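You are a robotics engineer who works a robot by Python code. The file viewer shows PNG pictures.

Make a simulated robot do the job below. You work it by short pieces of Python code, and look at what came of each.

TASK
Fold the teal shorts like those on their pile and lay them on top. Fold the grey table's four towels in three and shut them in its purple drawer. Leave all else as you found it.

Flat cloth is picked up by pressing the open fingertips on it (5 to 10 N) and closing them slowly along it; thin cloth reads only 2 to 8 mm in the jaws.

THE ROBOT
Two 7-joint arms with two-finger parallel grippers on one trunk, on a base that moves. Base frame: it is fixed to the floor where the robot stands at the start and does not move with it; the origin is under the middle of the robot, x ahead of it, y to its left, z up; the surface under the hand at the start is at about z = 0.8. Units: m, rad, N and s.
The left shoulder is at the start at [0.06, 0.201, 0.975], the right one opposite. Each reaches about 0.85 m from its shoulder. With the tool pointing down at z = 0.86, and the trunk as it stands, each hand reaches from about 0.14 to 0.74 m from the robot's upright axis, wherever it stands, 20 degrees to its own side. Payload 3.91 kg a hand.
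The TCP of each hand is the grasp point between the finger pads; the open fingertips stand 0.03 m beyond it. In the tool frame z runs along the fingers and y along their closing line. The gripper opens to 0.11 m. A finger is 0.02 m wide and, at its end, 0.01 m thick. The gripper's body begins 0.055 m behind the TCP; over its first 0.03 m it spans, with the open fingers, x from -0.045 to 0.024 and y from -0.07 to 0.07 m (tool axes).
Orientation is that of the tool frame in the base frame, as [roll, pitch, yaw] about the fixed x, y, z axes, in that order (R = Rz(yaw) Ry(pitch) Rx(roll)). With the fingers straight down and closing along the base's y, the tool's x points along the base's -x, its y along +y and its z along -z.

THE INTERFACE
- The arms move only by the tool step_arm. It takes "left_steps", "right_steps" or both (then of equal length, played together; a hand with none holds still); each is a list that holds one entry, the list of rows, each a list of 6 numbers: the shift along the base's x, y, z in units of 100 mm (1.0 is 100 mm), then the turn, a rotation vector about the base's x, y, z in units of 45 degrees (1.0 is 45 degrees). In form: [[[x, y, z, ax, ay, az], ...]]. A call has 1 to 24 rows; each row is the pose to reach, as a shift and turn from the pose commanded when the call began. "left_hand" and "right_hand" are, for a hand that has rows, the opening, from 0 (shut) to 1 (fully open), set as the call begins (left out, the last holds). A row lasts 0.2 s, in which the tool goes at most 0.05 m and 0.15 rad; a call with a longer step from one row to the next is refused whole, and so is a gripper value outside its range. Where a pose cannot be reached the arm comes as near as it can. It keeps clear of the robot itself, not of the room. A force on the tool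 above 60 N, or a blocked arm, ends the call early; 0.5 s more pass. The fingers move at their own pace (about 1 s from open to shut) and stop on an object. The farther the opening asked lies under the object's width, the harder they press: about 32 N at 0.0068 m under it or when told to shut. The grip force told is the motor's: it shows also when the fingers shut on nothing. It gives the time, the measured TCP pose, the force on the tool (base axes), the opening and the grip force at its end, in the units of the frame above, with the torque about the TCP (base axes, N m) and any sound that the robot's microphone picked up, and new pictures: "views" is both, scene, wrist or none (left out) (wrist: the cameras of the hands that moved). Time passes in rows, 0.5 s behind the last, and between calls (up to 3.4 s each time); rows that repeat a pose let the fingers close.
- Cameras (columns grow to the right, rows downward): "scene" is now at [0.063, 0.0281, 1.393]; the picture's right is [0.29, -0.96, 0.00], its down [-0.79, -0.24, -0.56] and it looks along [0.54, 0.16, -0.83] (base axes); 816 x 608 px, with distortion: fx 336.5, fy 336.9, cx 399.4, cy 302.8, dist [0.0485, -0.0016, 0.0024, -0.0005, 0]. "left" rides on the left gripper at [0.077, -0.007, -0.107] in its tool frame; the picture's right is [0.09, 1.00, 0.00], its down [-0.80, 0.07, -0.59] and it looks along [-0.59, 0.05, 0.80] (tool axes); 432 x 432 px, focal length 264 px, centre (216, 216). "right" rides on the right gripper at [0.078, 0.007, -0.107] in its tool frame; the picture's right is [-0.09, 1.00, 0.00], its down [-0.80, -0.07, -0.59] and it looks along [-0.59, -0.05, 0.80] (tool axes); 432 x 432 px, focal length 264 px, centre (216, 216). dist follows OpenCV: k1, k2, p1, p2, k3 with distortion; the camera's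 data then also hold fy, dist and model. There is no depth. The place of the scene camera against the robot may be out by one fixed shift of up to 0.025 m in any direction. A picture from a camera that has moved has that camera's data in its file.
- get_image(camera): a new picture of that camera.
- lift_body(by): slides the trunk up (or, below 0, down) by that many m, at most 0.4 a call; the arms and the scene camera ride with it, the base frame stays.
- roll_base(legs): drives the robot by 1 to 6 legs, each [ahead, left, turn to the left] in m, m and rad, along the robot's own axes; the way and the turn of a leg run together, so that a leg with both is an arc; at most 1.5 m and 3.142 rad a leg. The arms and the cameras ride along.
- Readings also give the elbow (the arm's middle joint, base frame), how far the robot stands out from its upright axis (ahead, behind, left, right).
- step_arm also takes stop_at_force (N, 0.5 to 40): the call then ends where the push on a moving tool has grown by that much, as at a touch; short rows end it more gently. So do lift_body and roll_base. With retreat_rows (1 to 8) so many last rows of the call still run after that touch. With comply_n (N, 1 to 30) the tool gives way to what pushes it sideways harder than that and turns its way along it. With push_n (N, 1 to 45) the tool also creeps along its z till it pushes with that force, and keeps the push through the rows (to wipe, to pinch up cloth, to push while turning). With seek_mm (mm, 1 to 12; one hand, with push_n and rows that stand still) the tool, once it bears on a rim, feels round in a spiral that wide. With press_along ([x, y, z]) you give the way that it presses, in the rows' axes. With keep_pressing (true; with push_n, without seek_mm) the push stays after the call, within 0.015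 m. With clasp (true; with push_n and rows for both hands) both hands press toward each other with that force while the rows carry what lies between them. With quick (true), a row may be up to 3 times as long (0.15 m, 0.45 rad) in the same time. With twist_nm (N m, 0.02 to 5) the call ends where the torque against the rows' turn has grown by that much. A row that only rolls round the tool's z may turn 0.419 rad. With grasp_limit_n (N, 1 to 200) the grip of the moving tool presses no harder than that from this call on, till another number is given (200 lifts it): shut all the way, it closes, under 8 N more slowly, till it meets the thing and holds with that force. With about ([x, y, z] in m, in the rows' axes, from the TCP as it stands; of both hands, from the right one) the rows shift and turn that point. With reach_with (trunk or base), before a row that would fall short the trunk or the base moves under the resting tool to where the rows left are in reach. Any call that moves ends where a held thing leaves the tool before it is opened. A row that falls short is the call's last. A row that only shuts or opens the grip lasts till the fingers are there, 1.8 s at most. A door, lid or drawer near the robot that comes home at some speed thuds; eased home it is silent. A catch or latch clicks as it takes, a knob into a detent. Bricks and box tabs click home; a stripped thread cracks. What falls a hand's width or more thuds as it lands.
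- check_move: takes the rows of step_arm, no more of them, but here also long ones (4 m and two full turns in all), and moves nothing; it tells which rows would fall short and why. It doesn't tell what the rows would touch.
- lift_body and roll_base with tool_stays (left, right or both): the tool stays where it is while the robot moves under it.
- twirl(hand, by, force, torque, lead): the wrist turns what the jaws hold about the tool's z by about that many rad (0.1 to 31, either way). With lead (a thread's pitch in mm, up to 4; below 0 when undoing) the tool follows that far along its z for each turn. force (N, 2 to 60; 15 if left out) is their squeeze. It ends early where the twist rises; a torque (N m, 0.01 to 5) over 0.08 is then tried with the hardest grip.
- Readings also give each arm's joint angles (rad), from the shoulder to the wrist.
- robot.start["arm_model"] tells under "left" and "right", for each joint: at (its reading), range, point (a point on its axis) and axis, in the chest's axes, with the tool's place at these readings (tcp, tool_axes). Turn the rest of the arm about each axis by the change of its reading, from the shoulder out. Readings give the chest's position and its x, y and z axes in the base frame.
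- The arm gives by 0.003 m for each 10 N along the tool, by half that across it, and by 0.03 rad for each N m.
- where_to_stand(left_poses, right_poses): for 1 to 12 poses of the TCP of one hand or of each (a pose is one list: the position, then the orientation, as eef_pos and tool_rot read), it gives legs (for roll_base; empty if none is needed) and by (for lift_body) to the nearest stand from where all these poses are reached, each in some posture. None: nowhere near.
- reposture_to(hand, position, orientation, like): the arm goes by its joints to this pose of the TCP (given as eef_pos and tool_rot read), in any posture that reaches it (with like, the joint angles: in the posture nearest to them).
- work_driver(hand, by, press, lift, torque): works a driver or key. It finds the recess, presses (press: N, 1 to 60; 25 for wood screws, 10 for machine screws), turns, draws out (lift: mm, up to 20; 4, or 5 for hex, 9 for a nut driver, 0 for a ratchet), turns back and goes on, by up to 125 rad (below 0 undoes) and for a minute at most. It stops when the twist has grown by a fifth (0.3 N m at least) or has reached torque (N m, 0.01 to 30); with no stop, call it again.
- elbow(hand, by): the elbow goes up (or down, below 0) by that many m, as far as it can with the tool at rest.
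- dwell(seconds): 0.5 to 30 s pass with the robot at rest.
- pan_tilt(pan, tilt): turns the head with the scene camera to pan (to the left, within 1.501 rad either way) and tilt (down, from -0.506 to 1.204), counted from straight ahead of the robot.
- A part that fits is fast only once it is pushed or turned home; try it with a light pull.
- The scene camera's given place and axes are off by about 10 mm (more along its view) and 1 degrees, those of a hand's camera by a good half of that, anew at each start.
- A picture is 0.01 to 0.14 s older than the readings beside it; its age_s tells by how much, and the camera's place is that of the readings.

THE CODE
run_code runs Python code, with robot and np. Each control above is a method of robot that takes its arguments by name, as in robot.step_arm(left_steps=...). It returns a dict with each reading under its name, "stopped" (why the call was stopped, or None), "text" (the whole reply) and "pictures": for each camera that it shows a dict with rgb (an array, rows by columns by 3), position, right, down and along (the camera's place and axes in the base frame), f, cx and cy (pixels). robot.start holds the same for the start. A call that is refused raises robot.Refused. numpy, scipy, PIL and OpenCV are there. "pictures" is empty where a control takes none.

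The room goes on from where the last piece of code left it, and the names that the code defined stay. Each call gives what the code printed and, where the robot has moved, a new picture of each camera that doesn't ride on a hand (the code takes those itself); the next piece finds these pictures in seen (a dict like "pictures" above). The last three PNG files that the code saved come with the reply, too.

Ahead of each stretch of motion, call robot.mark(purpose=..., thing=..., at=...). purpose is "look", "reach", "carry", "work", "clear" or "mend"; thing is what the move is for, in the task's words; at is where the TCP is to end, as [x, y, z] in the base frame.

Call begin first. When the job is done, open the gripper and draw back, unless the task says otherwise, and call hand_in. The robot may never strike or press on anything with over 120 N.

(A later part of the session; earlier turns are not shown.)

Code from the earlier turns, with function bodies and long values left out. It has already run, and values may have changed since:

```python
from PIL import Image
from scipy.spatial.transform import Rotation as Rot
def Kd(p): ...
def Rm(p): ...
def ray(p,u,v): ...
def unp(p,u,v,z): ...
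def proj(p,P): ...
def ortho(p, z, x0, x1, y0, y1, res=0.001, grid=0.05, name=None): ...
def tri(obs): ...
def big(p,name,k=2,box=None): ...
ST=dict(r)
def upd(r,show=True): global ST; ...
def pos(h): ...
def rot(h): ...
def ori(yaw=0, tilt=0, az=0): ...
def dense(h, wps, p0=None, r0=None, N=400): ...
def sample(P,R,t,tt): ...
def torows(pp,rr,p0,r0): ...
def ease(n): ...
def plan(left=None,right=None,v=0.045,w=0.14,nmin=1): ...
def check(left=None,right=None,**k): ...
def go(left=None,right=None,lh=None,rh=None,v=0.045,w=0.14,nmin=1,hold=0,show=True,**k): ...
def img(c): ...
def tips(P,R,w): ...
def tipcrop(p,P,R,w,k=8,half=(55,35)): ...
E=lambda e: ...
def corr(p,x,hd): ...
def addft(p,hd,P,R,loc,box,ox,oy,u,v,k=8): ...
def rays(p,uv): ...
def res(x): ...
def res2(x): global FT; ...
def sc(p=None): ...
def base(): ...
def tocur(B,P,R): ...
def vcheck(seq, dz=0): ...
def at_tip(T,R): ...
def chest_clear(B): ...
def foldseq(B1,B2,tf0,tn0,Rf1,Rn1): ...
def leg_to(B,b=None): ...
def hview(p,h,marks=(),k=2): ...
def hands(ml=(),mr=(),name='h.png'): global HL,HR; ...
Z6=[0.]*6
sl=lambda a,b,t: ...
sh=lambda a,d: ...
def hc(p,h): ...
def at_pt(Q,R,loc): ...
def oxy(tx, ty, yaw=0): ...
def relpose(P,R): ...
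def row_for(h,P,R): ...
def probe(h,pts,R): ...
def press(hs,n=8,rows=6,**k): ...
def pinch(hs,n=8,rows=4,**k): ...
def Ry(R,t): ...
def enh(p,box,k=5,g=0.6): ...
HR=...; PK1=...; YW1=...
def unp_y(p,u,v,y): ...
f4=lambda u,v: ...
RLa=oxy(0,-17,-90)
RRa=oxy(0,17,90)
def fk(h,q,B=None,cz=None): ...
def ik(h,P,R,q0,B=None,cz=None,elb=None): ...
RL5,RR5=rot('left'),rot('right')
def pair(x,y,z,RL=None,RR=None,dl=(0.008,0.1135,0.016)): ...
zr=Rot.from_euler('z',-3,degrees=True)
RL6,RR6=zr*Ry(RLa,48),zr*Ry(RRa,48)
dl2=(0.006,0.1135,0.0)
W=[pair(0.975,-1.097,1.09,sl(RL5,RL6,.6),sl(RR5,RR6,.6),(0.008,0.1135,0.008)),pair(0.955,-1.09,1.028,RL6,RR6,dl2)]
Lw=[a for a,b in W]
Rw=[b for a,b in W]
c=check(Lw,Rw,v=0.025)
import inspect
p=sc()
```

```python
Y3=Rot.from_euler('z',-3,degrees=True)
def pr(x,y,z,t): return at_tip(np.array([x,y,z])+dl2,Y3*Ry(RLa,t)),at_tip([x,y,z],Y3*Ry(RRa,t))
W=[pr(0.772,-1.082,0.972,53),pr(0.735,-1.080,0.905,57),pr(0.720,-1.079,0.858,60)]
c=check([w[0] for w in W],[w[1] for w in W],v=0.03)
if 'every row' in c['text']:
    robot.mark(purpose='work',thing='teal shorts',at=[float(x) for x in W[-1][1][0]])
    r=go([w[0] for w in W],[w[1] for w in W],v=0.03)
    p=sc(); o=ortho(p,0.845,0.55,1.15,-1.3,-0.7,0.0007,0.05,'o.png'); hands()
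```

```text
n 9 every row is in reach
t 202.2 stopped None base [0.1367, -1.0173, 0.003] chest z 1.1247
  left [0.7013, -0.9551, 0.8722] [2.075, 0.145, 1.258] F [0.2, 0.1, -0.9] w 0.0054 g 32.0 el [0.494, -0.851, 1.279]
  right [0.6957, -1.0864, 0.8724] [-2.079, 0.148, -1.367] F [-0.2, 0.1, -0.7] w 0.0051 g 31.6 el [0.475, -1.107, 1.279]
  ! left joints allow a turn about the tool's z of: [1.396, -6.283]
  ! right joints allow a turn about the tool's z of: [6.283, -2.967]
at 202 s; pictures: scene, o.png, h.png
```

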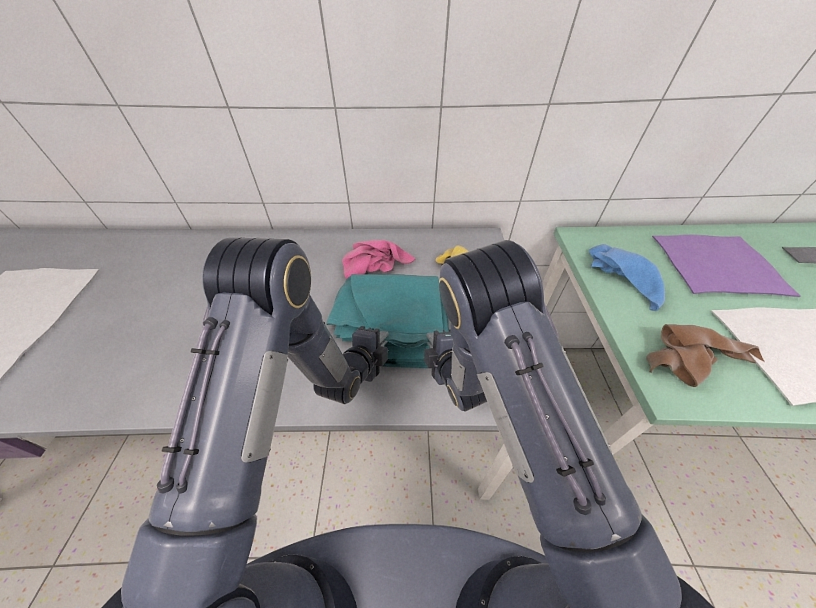

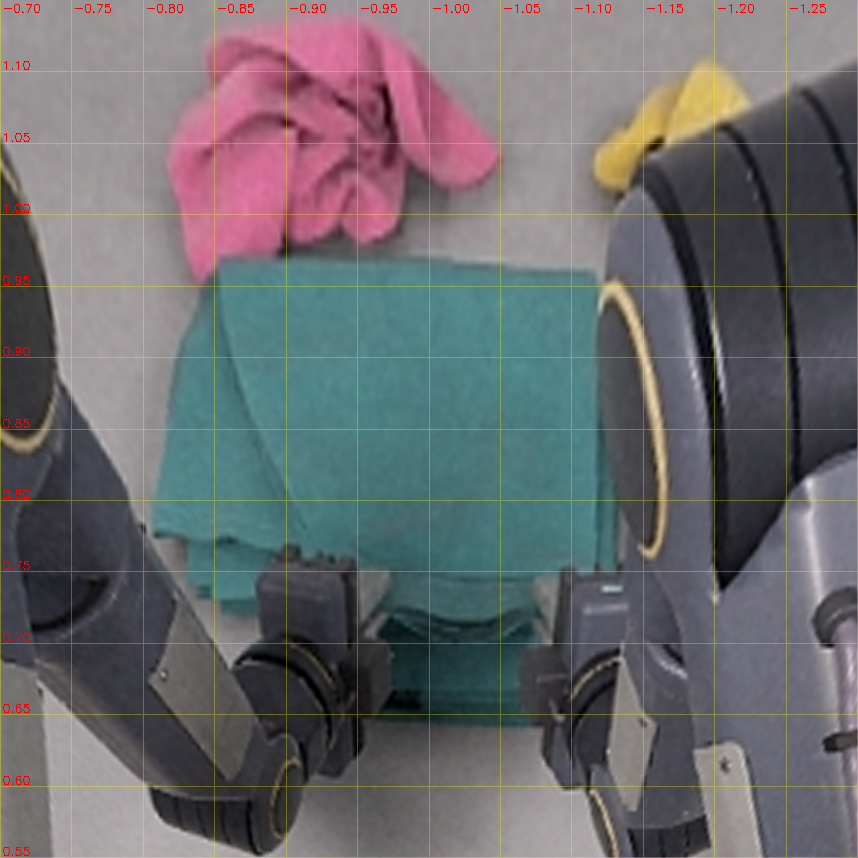

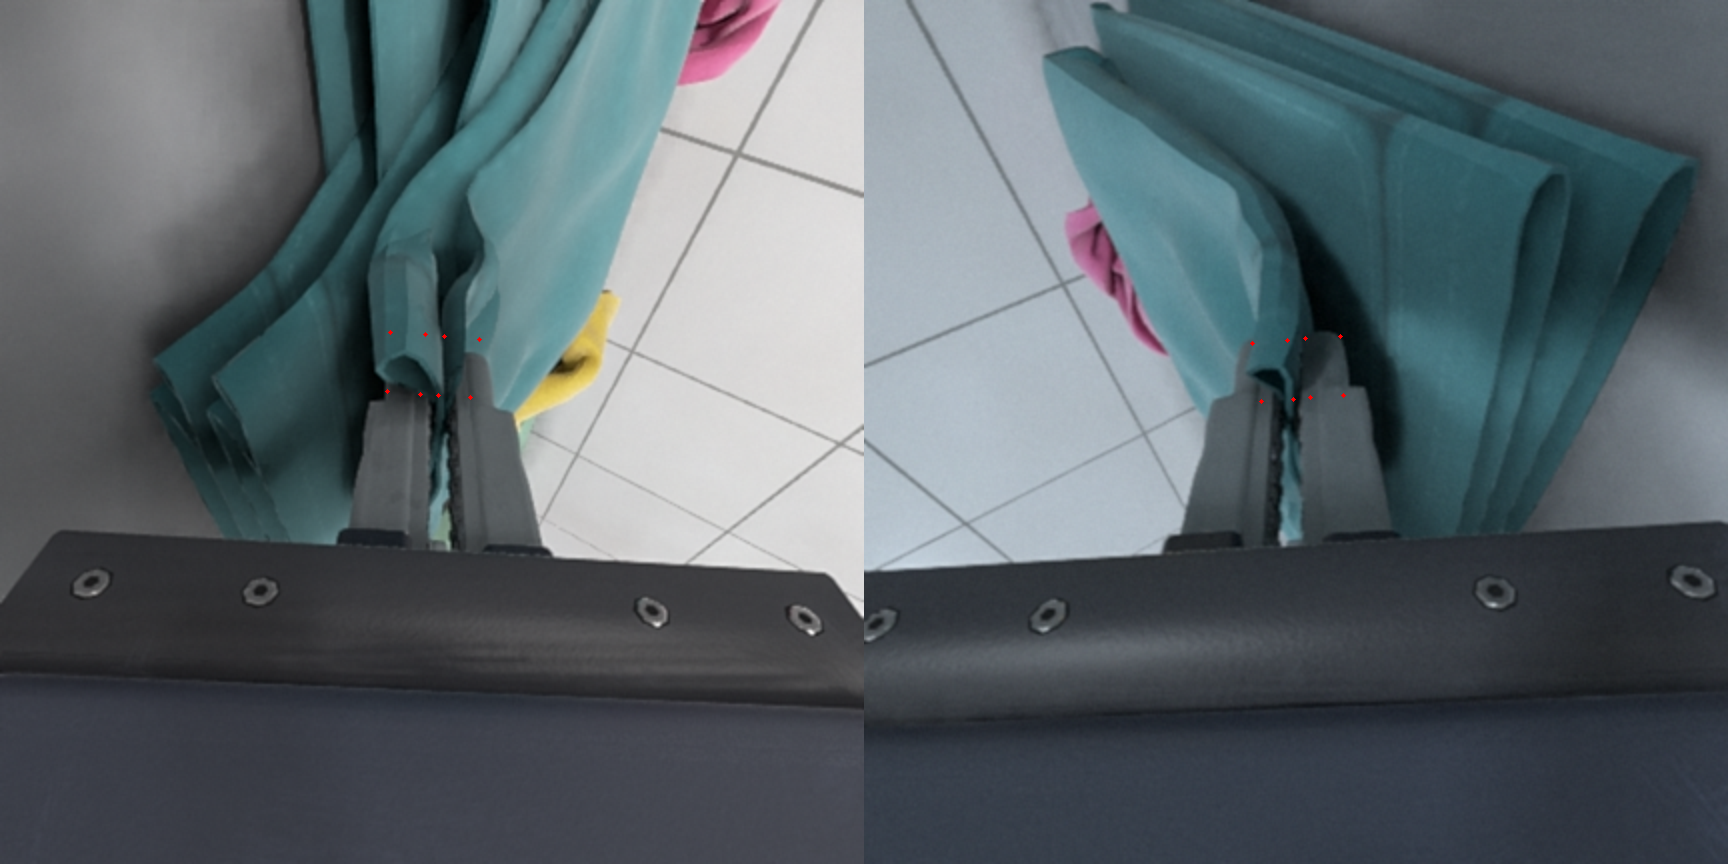

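```python
W0=pr(0.716,-1.080,0.846,61)
W=[pr(0.69,-1.081,0.848,61),pr(0.655,-1.085,0.868,58),pr(0.635,-1.10,0.93,45)]
c=check([W0[0]]+[w[0] for w in W],[W0[1]]+[w[1] for w in W],v=0.03)
if 'every row' in c['text']:
    r=go([W0[0]],[W0[1]],v=0.008,nmin=2)
    robot.mark(purpose='clear',thing='teal shorts',at=[float(x) for x in W[1][1][0]])
    r=upd(robot.step_arm(left_steps=[[Z6]],right_steps=[[Z6]],left_hand=0.2,right_hand=0.2))
    r=go([w[0] for w in W[:2]],[w[1] for w in W[:2]],v=0.02)
    p=sc(); o=ortho(p,0.845,0.55,1.15,-1.3,-0.7,0.0007,0.05,'o.png'); hands()
```

```text
n 7 every row is in reach
t 203.1 stopped None base [0.1367, -1.0173, 0.003] chest z 1.1247
  left [0.6975, -0.9561, 0.8597] [2.058, 0.147, 1.257] F [0.5, 0.2, -1.0] w 0.0054 g 31.5 el [0.5, -0.854, 1.265]
  right [0.691, -1.0876, 0.8601] [-2.051, 0.141, -1.363] F [0.1, 0.0, -0.7] w 0.0051 g 31.9 el [0.482, -1.102, 1.263]
  ! left joints allow a turn about the tool's z of: [1.222, -6.283]
  ! right joints allow a turn about the tool's z of: [6.283, -2.967]
t 203.9 stopped None base [0.1368, -1.0173, 0.003] chest z 1.125
  left [0.6989, -0.9571, 0.8632] [2.049, 0.143, 1.257] F [1.0, 0.3, 6.4] w 0.0214 g 0.1 el [0.499, -0.855, 1.267]
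  right [0.6922, -1.0877, 0.8628] [-2.04, 0.14, -1.361] F [1.1, -1.1, 6.9] w 0.0208 g 0.0 el [0.481, -1.102, 1.264]
  ! left joints allow a turn about the tool's z of: [1.222, -6.283]
  ! right joints allow a turn about the tool's z of: [6.283, -2.967]
t 205.4 stopped None base [0.1366, -1.0173, 0.003] chest z 1.1246
  left [0.6358, -0.9611, 0.8797] [2.117, 0.159, 1.271] F [0.4, 0.1, -1.1] w 0.0224 g 0.3 el [0.482, -0.863, 1.296]
  right [0.6289, -1.0923, 0.8804] [-2.122, 0.155, -1.368] F [-0.2, 0.2, -0.8] w 0.0221 g 0.0 el [0.463, -1.102, 1.297]
  ! left joints allow a turn about the tool's z of: [1.222, -6.283]
  ! right joints allow a turn about the tool's z of: [6.283, -1.396]
at 205 s; pictures: scene, o.png, h.png
```

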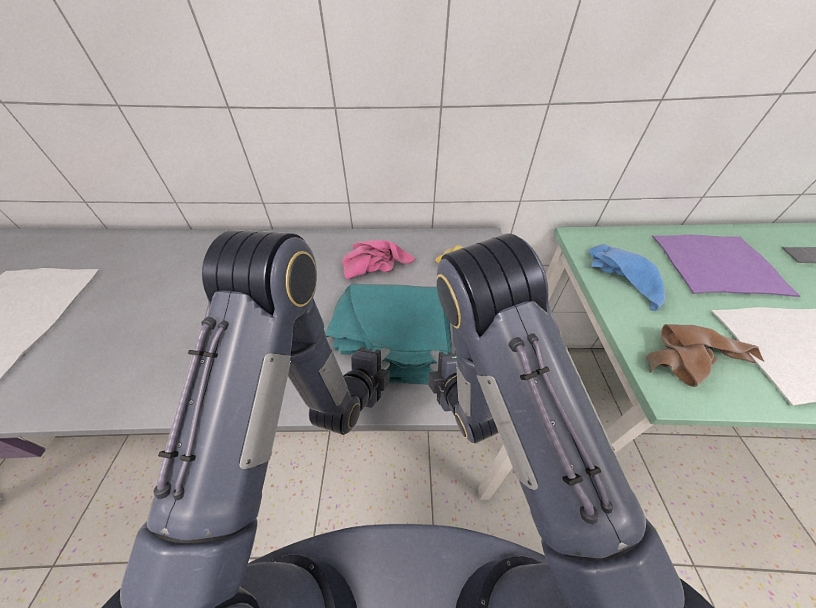

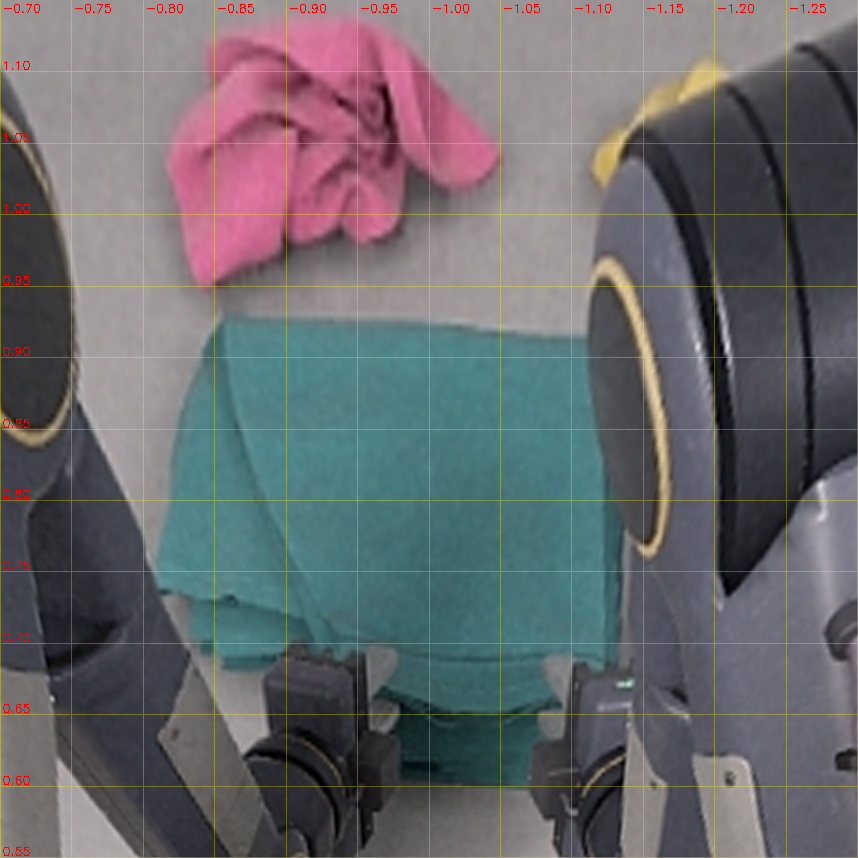

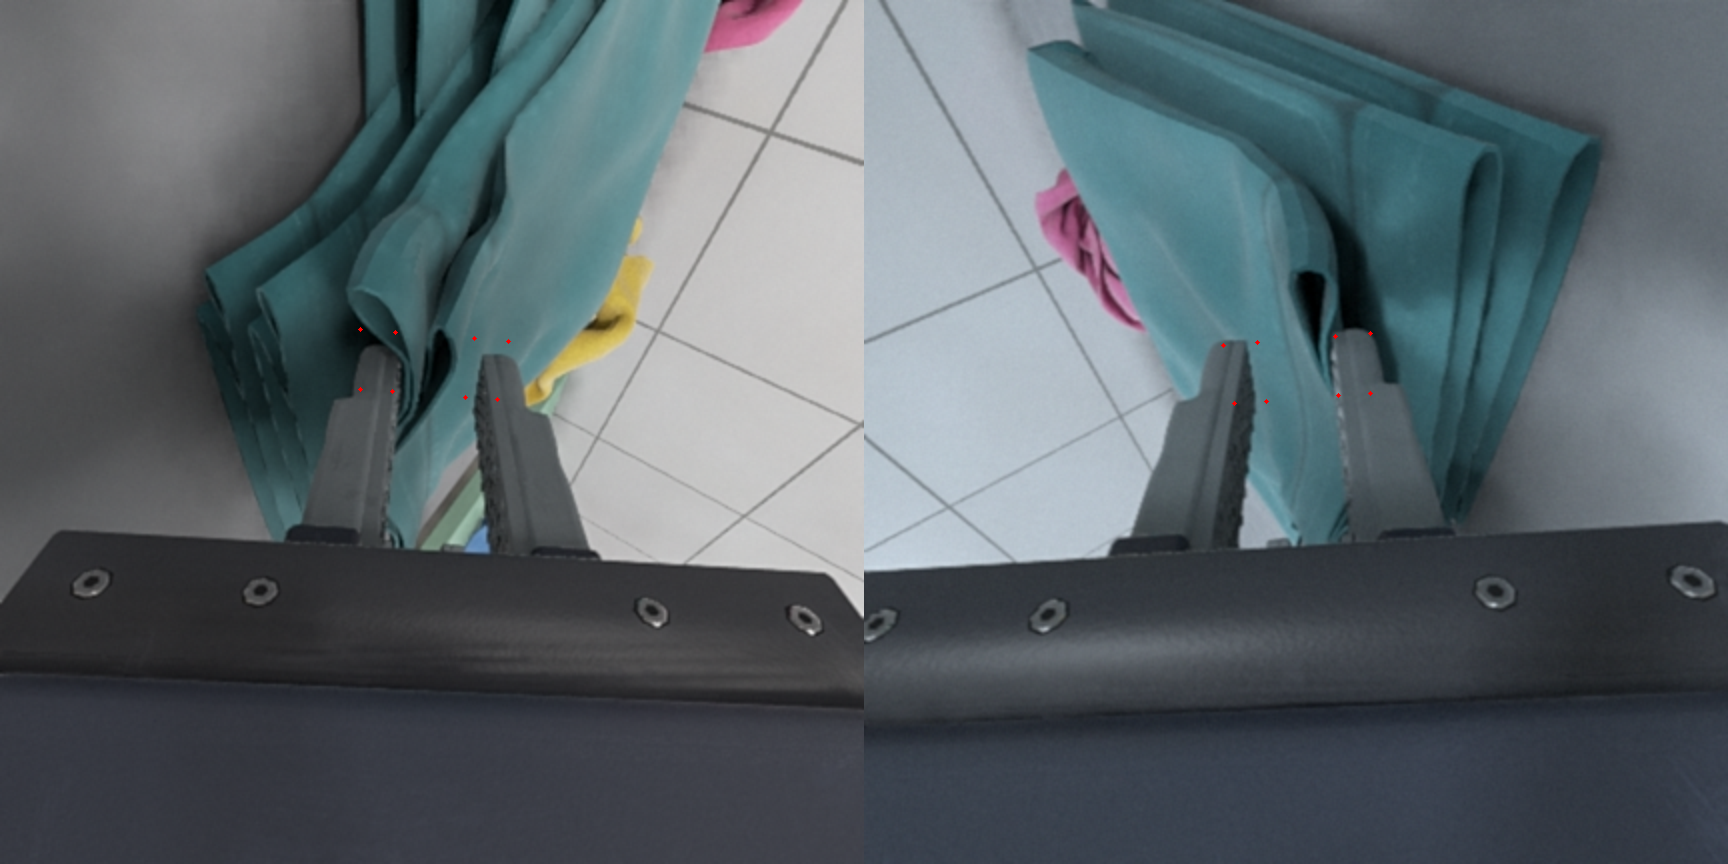

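```python
A=pr(0.670,-1.082,0.853,61);B=pr(0.673,-1.082,0.8465,61);C=pr(0.716,-1.080,0.8465,61)
robot.mark(purpose='mend',thing='pile of shorts',at=[float(x) for x in C[1][0]])
r=go([A[0],B[0]],[A[1],B[1]],v=0.008)
if max(ST['left_contact_force'][2],ST['right_contact_force'][2])<14:
    r=upd(robot.step_arm(left_steps=[[[0.43*s,0.01*s,0,0,0,0] for s in np.linspace(0,1,8)[1:]]],right_steps=[[[0.43*s,0.01*s,0,0,0,0] for s in np.linspace(0,1,8)[1:]]]))
p=sc(); o=ortho(p,0.845,0.55,1.15,-1.3,-0.7,0.0007,0.05,'o.png'); hands()
```

```text
t 206.7 stopped None base [0.1366, -1.0173, 0.003] chest z 1.1251
  left [0.6521, -0.9583, 0.8635] [2.058, 0.141, 1.251] F [-5.2, 0.7, 7.4] w 0.0218 g 0.0 el [0.497, -0.864, 1.27]
  right [0.645, -1.09, 0.8633] [-2.059, 0.141, -1.36] F [-4.2, -2.0, 7.1] w 0.0214 g 0.0 el [0.476, -1.094, 1.267]
  ! left joints allow a turn about the tool's z of: [1.047, -6.283]
  ! right joints allow a turn about the tool's z of: [6.283, -1.396]
t 208.5 stopped None base [0.1367, -1.0173, 0.003] chest z 1.1247
  left [0.6964, -0.9573, 0.8634] [2.058, 0.141, 1.251] F [-4.5, 0.3, 6.6] w 0.0218 g 0.1 el [0.498, -0.858, 1.268]
  right [0.6894, -1.089, 0.8631] [-2.058, 0.141, -1.358] F [-2.7, -0.4, 7.4] w 0.0211 g 0.0 el [0.481, -1.104, 1.267]
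  ! left joints allow a turn about the tool's z of: [1.222, -6.283]
  ! right joints allow a turn about the tool's z of: [6.283, -2.967]
at 208 s; pictures: scene, o.png, h.png
```

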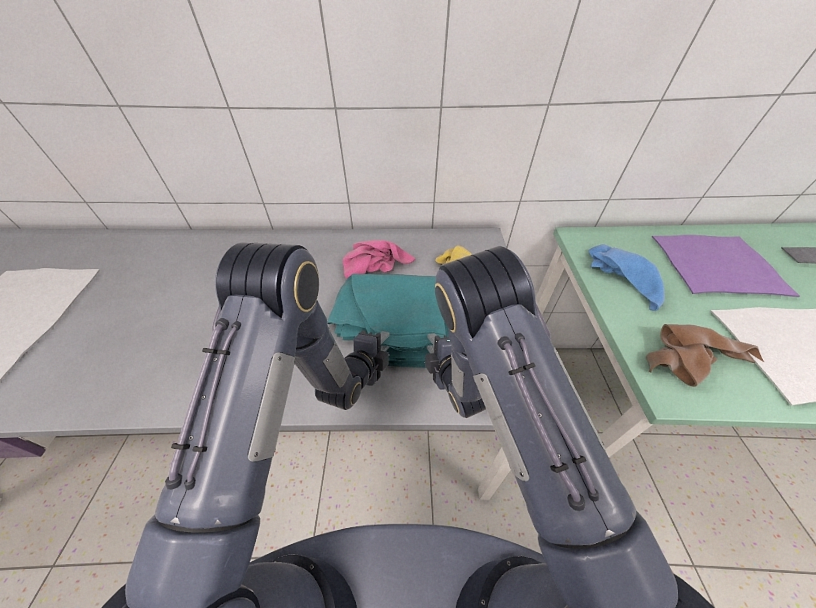

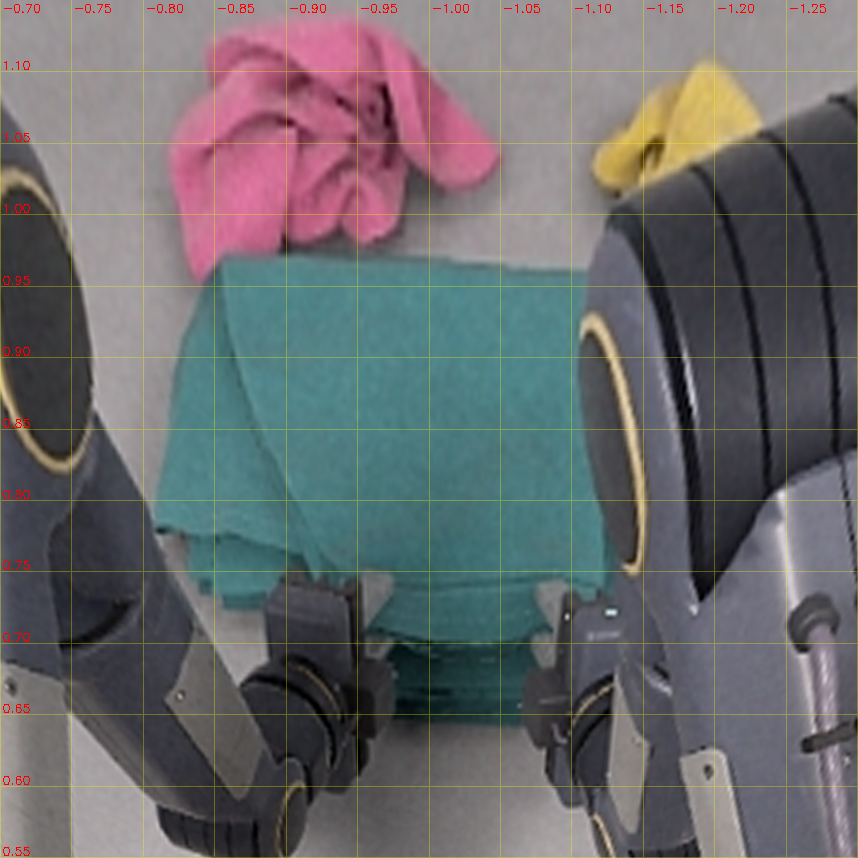

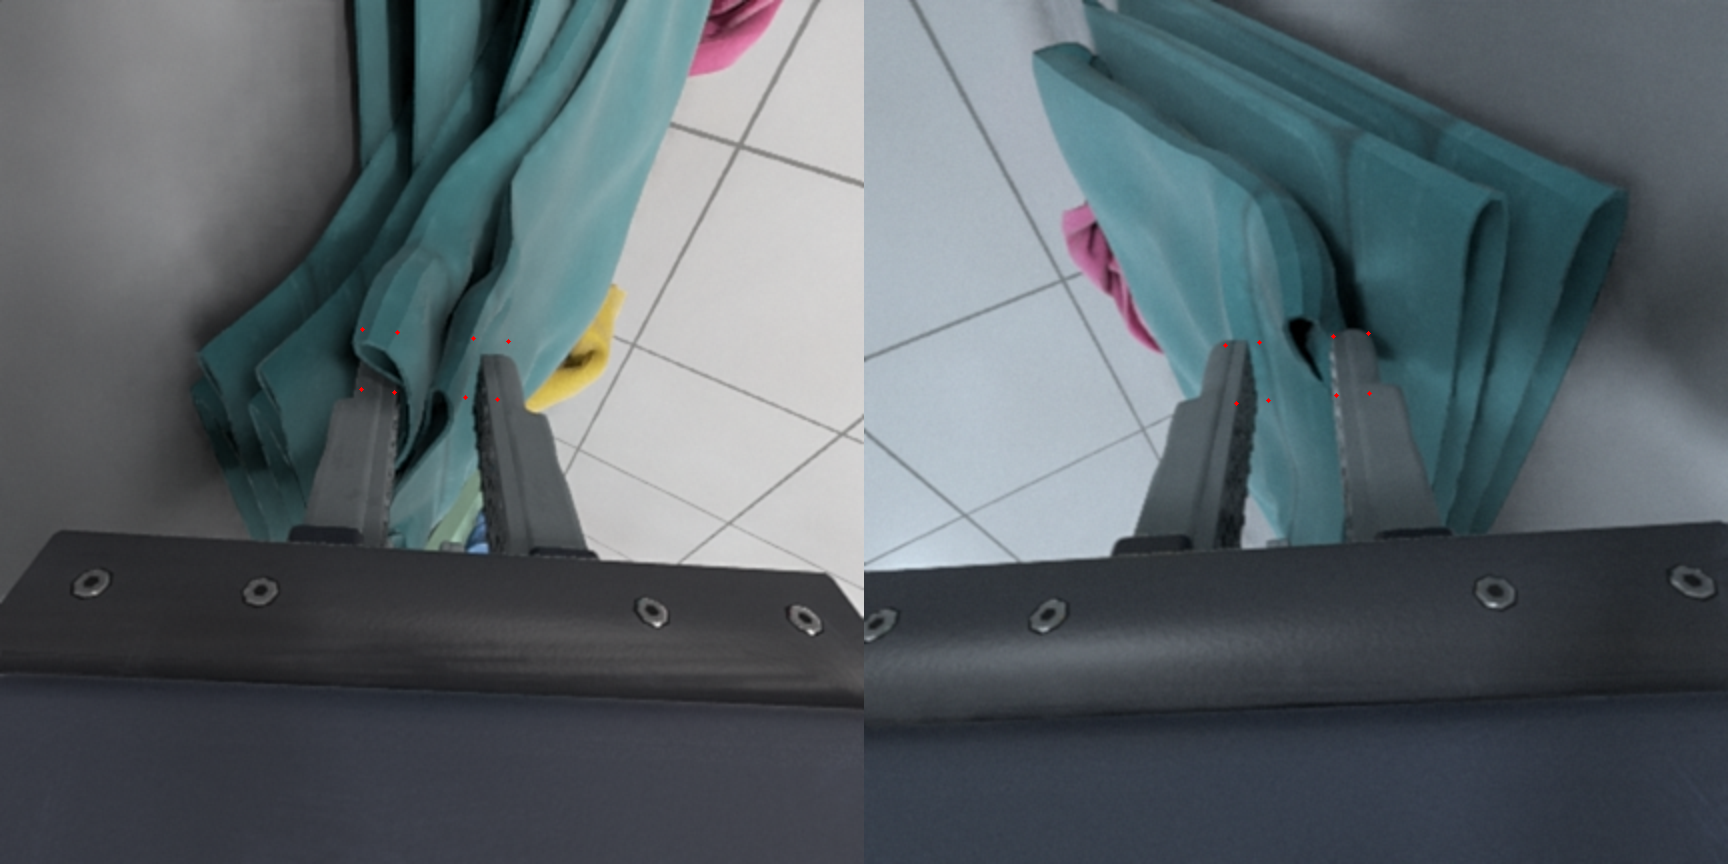

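```python
A=pr(0.7165,-1.080,0.857,60)
W=[pr(0.685,-1.081,0.857,53),pr(0.640,-1.084,0.860,45)]
robot.mark(purpose='clear',thing='teal shorts',at=[float(x) for x in W[-1][1][0]])
r=go([A[0]],[A[1]],v=0.01)
if max(ST['left_contact_force'][2],ST['right_contact_force'][2])<1.5:
    r=go([w[0] for w in W],[w[1] for w in W],v=0.018)
p=sc(); o=ortho(p,0.845,0.55,1.15,-1.3,-0.7,0.0007,0.05,'o.png'); hands()
```

```text
t 209.1 stopped None base [0.1369, -1.0173, 0.003] chest z 1.1244
  left [0.6991, -0.9564, 0.8686] [2.077, 0.148, 1.262] F [0.5, -0.1, -1.2] w 0.0224 g 0.3 el [0.494, -0.856, 1.276]
  right [0.692, -1.0866, 0.8683] [-2.075, 0.145, -1.368] F [-0.5, 0.1, -0.7] w 0.0221 g 0.0 el [0.476, -1.104, 1.275]
  ! left joints allow a turn about the tool's z of: [1.396, -6.283]
  ! right joints allow a turn about the tool's z of: [6.283, -2.967]
t 210.7 stopped None base [0.1367, -1.0173, 0.003] chest z 1.1247
  left [0.627, -0.961, 0.8803] [2.334, 0.208, 1.307] F [0.7, 0.3, -0.2] w 0.0224 g 0.0 el [0.464, -0.848, 1.327]
  right [0.6189, -1.0924, 0.8805] [-2.335, 0.215, -1.41] F [-0.1, 0.0, -0.8] w 0.0221 g 0.1 el [0.449, -1.131, 1.331]
  ! left joints allow a turn about the tool's z of: [1.92, -6.283]
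  ! right joints allow a turn about the tool's z of: [6.283, -1.92]
at 211 s; pictures: scene, o.png, h.png
```

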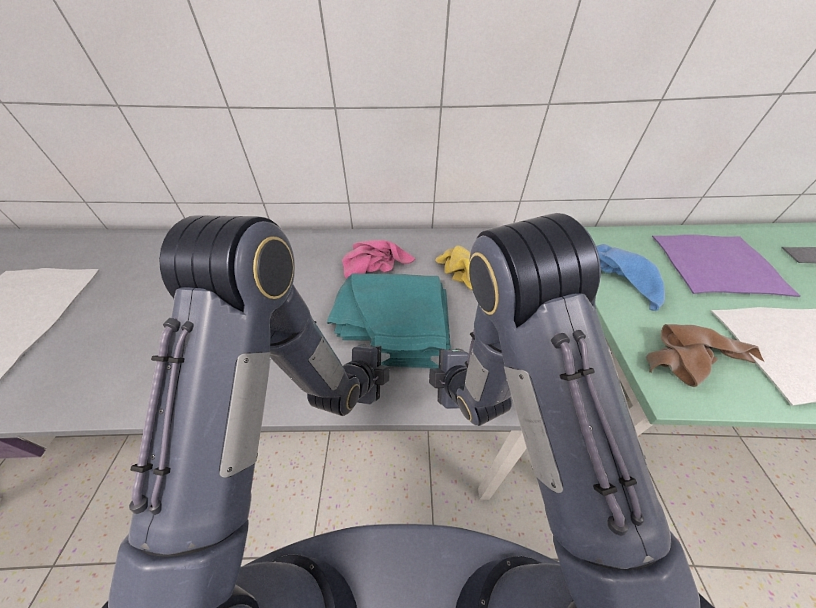

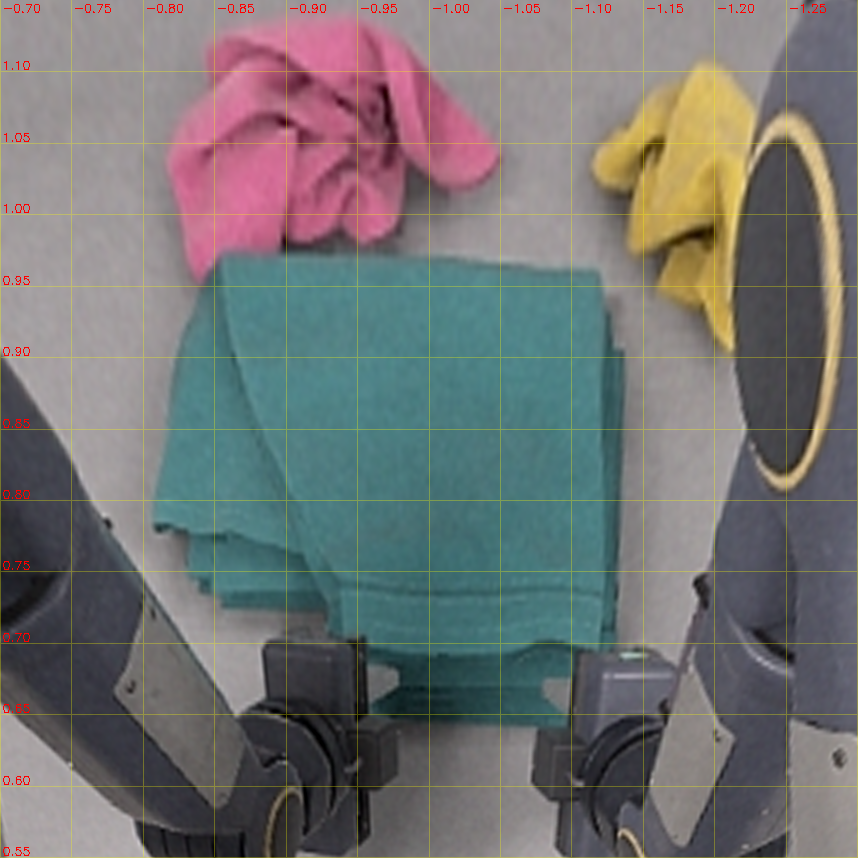

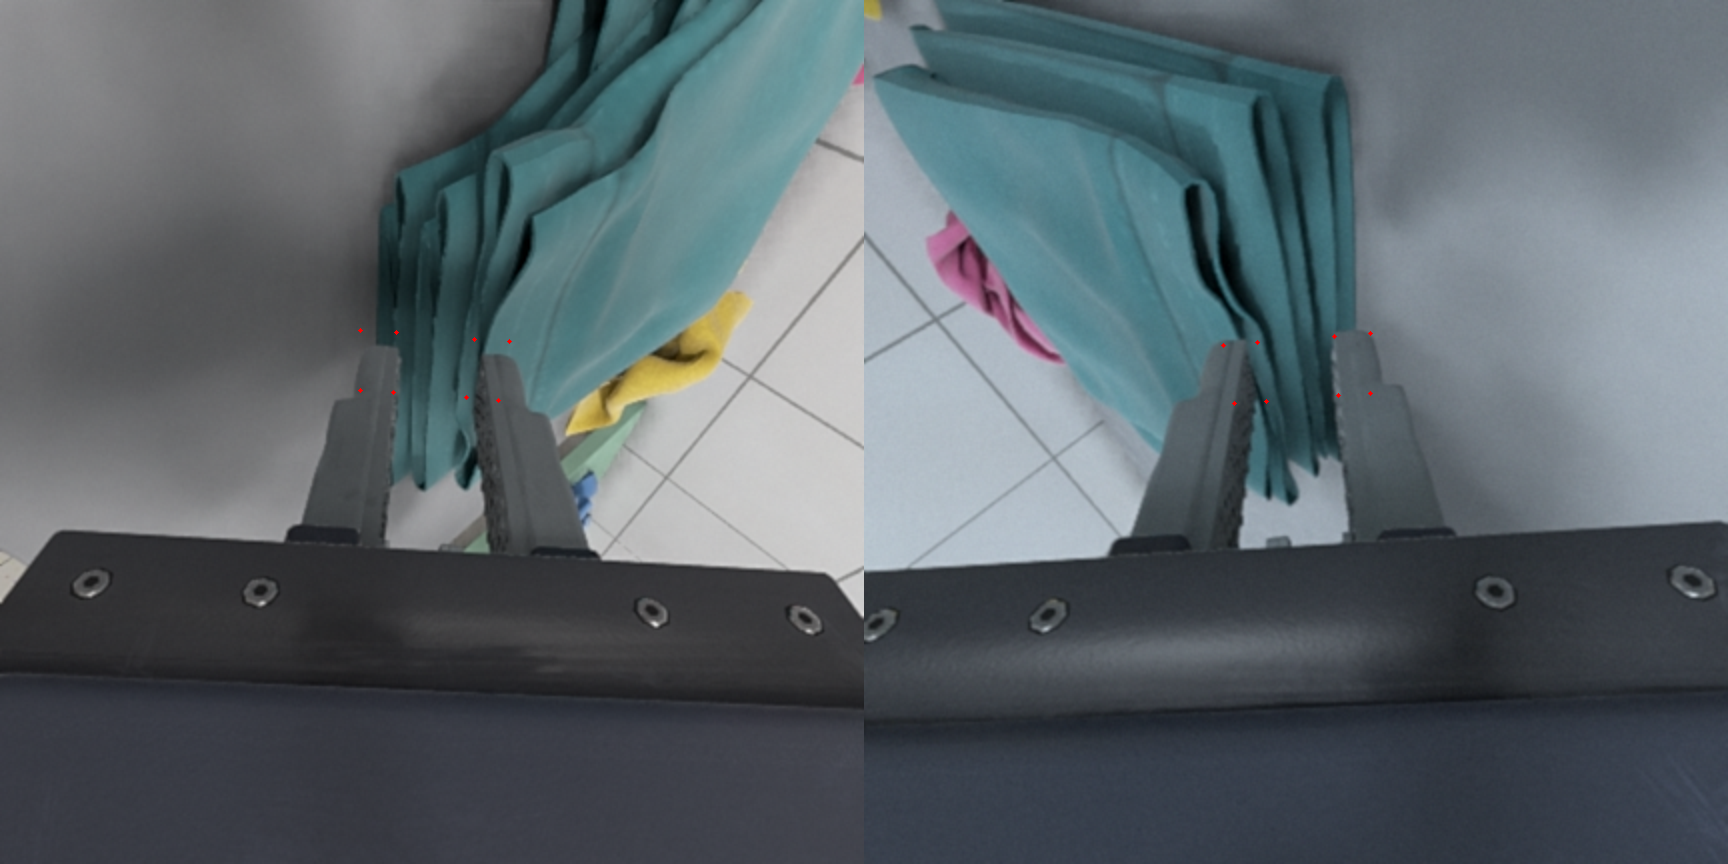

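```python
print(PK1['position'],YW1['position'])
a=ortho(PK1,0.81,0.92,1.22,-1.10,-0.78,0.0004,0.05); b=ortho(YW1,0.805,0.88,1.18,-1.42,-1.10,0.0004,0.05)
Image.fromarray(np.hstack([a,b])).save('o.png')
Image.fromarray(np.hstack([enh(PK1,(0,0,432,432),2,0.9),enh(YW1,(0,0,432,432),2,0.9)])).save('h.png')
```

```text
[ 0.8573 -0.9284  1.074 ] [ 0.8247 -1.2331  1.082 ]
at 211 s; pictures: o.png, h.png
```

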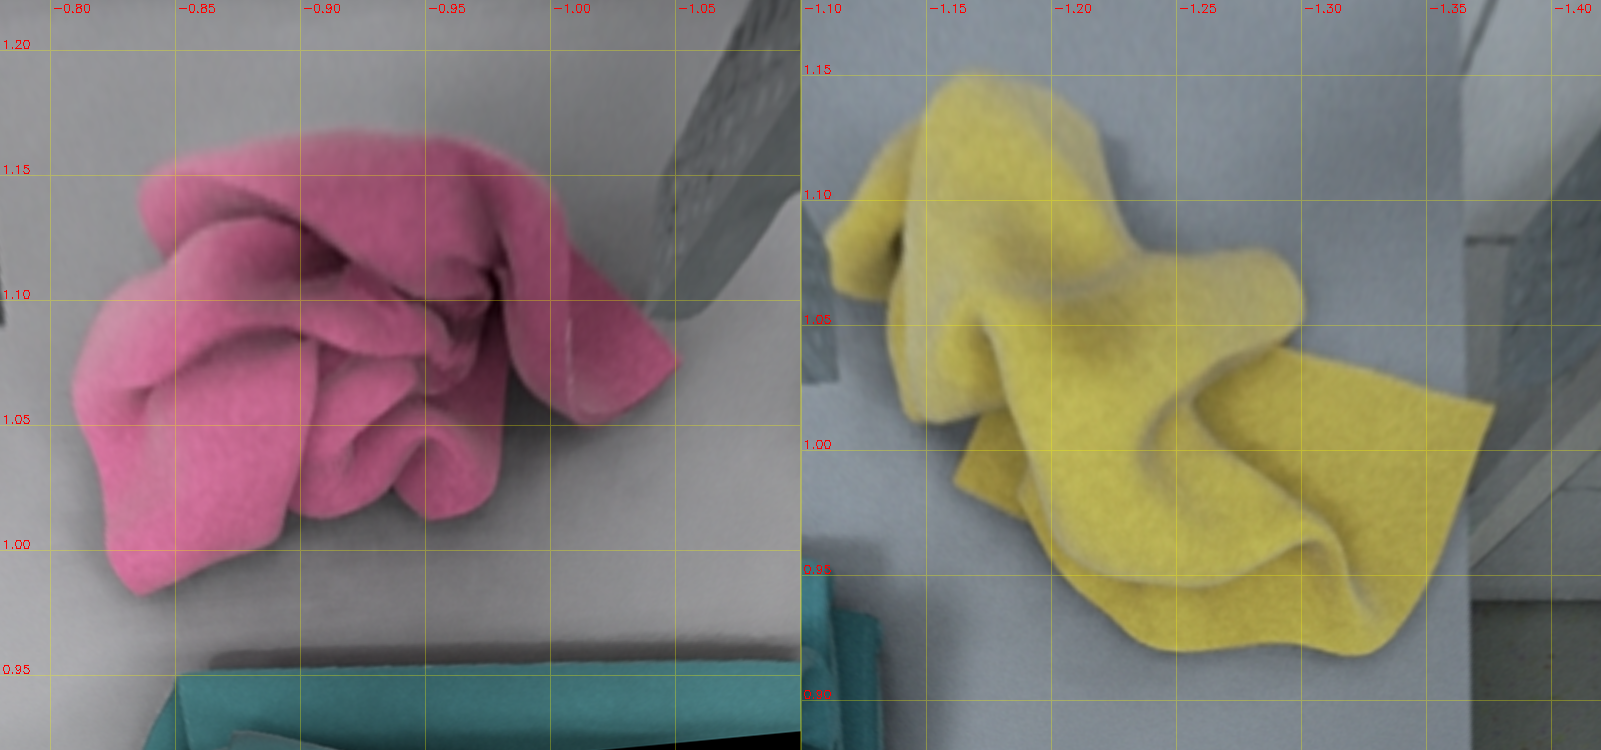

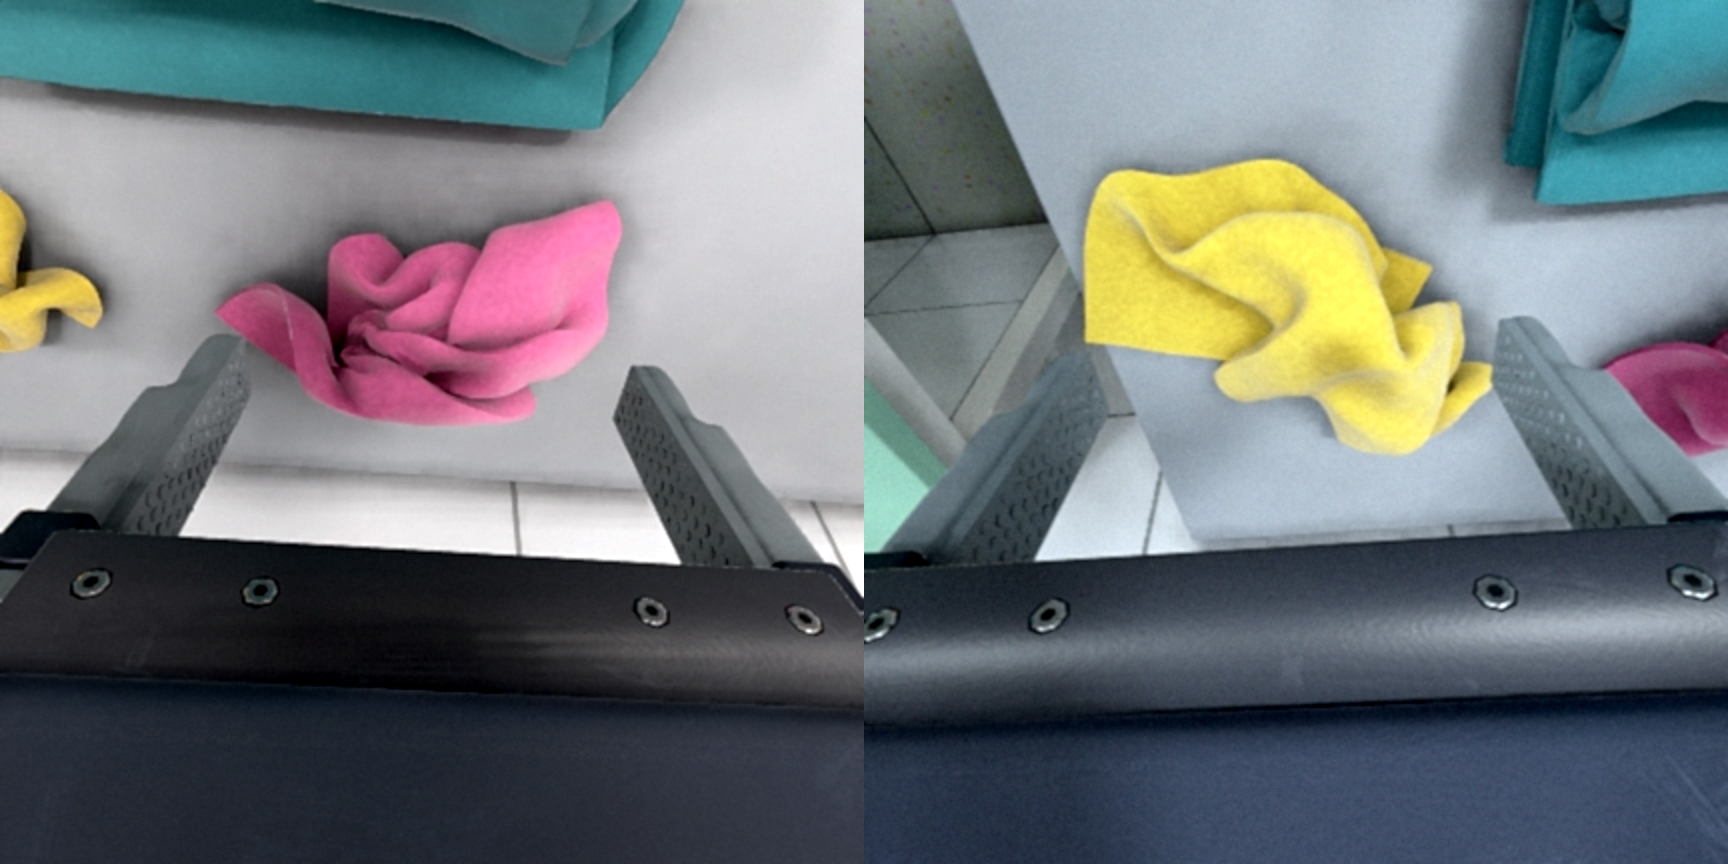

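```python
RY=oxy(0,0,75)
B1=(0.375,-1.017,0.0); dx=B1[0]-base()[0]
Rw=[at_tip([0.645,-1.17,0.915],sl(rot('right'),RY,0.4)),at_tip([1.005-dx,-1.352,0.885],RY)]
RLr=ori(0,45,0)
Lw=[at_tip([0.635,-0.90,0.93],sl(rot('left'),RLr,0.4)),at_tip([0.65,-0.76,1.02],RLr)]
c=check(Lw,Rw)
c2=vcheck([(B1,None,at_tip([1.008,-1.355,0.80],RY))])
if 'every row' in c['text']:
    robot.mark(purpose='reach',thing='yellow towel',at=[1.005,-1.352,0.915])
    r=go(Lw,Rw,rh=0.035/0.11,lh=0.5)
    r=upd(robot.roll_base(legs=[leg_to(B1)]))
    hands(); p=sc()
    Image.fromarray(np.hstack([ortho(hc(HR,'right'),0.802,0.88,1.18,-1.42,-1.10,0.0004,0.05),ortho(p,0.802,0.88,1.18,-1.42,-1.10,0.0004,0.05)])).save('o.png')
```

```text
n 14 every row is in reach
every row is in reach
t 214.6 stopped None base [0.1367, -1.0173, 0.003] chest z 1.1249
  left [0.6286, -0.7599, 1.0405] [3.14, 0.787, 3.135] F [0.2, 0.2, -1.1] w 0.0554 g 0.0 el [0.295, -0.715, 1.433]
  right [0.7672, -1.3514, 0.9146] [-3.142, -0.004, -1.834] F [-0.3, 0.1, -0.2] w 0.0352 g 0.1 el [0.488, -1.319, 1.26]
  ! left joints allow a turn about the tool's z of: [4.887, -5.76]
  ! right joints allow a turn about the tool's z of: [4.887, -1.745]
t 216.3 stopped None base [0.3777, -1.0133, -0.001] chest z 1.1249
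  left [0.8762, -0.7584, 1.0397] [3.14, 0.785, 3.135] F [0.6, -0.1, -0.8] w 0.0554 g 0.1 el [0.539, -0.713, 1.433]
  right [1.0165, -1.3505, 0.9141] [3.14, -0.004, -1.833] F [0.5, 0.0, -0.5] w 0.0352 g 0.1 el [0.734, -1.319, 1.263]
at 216 s; pictures: scene, h.png, o.png
```

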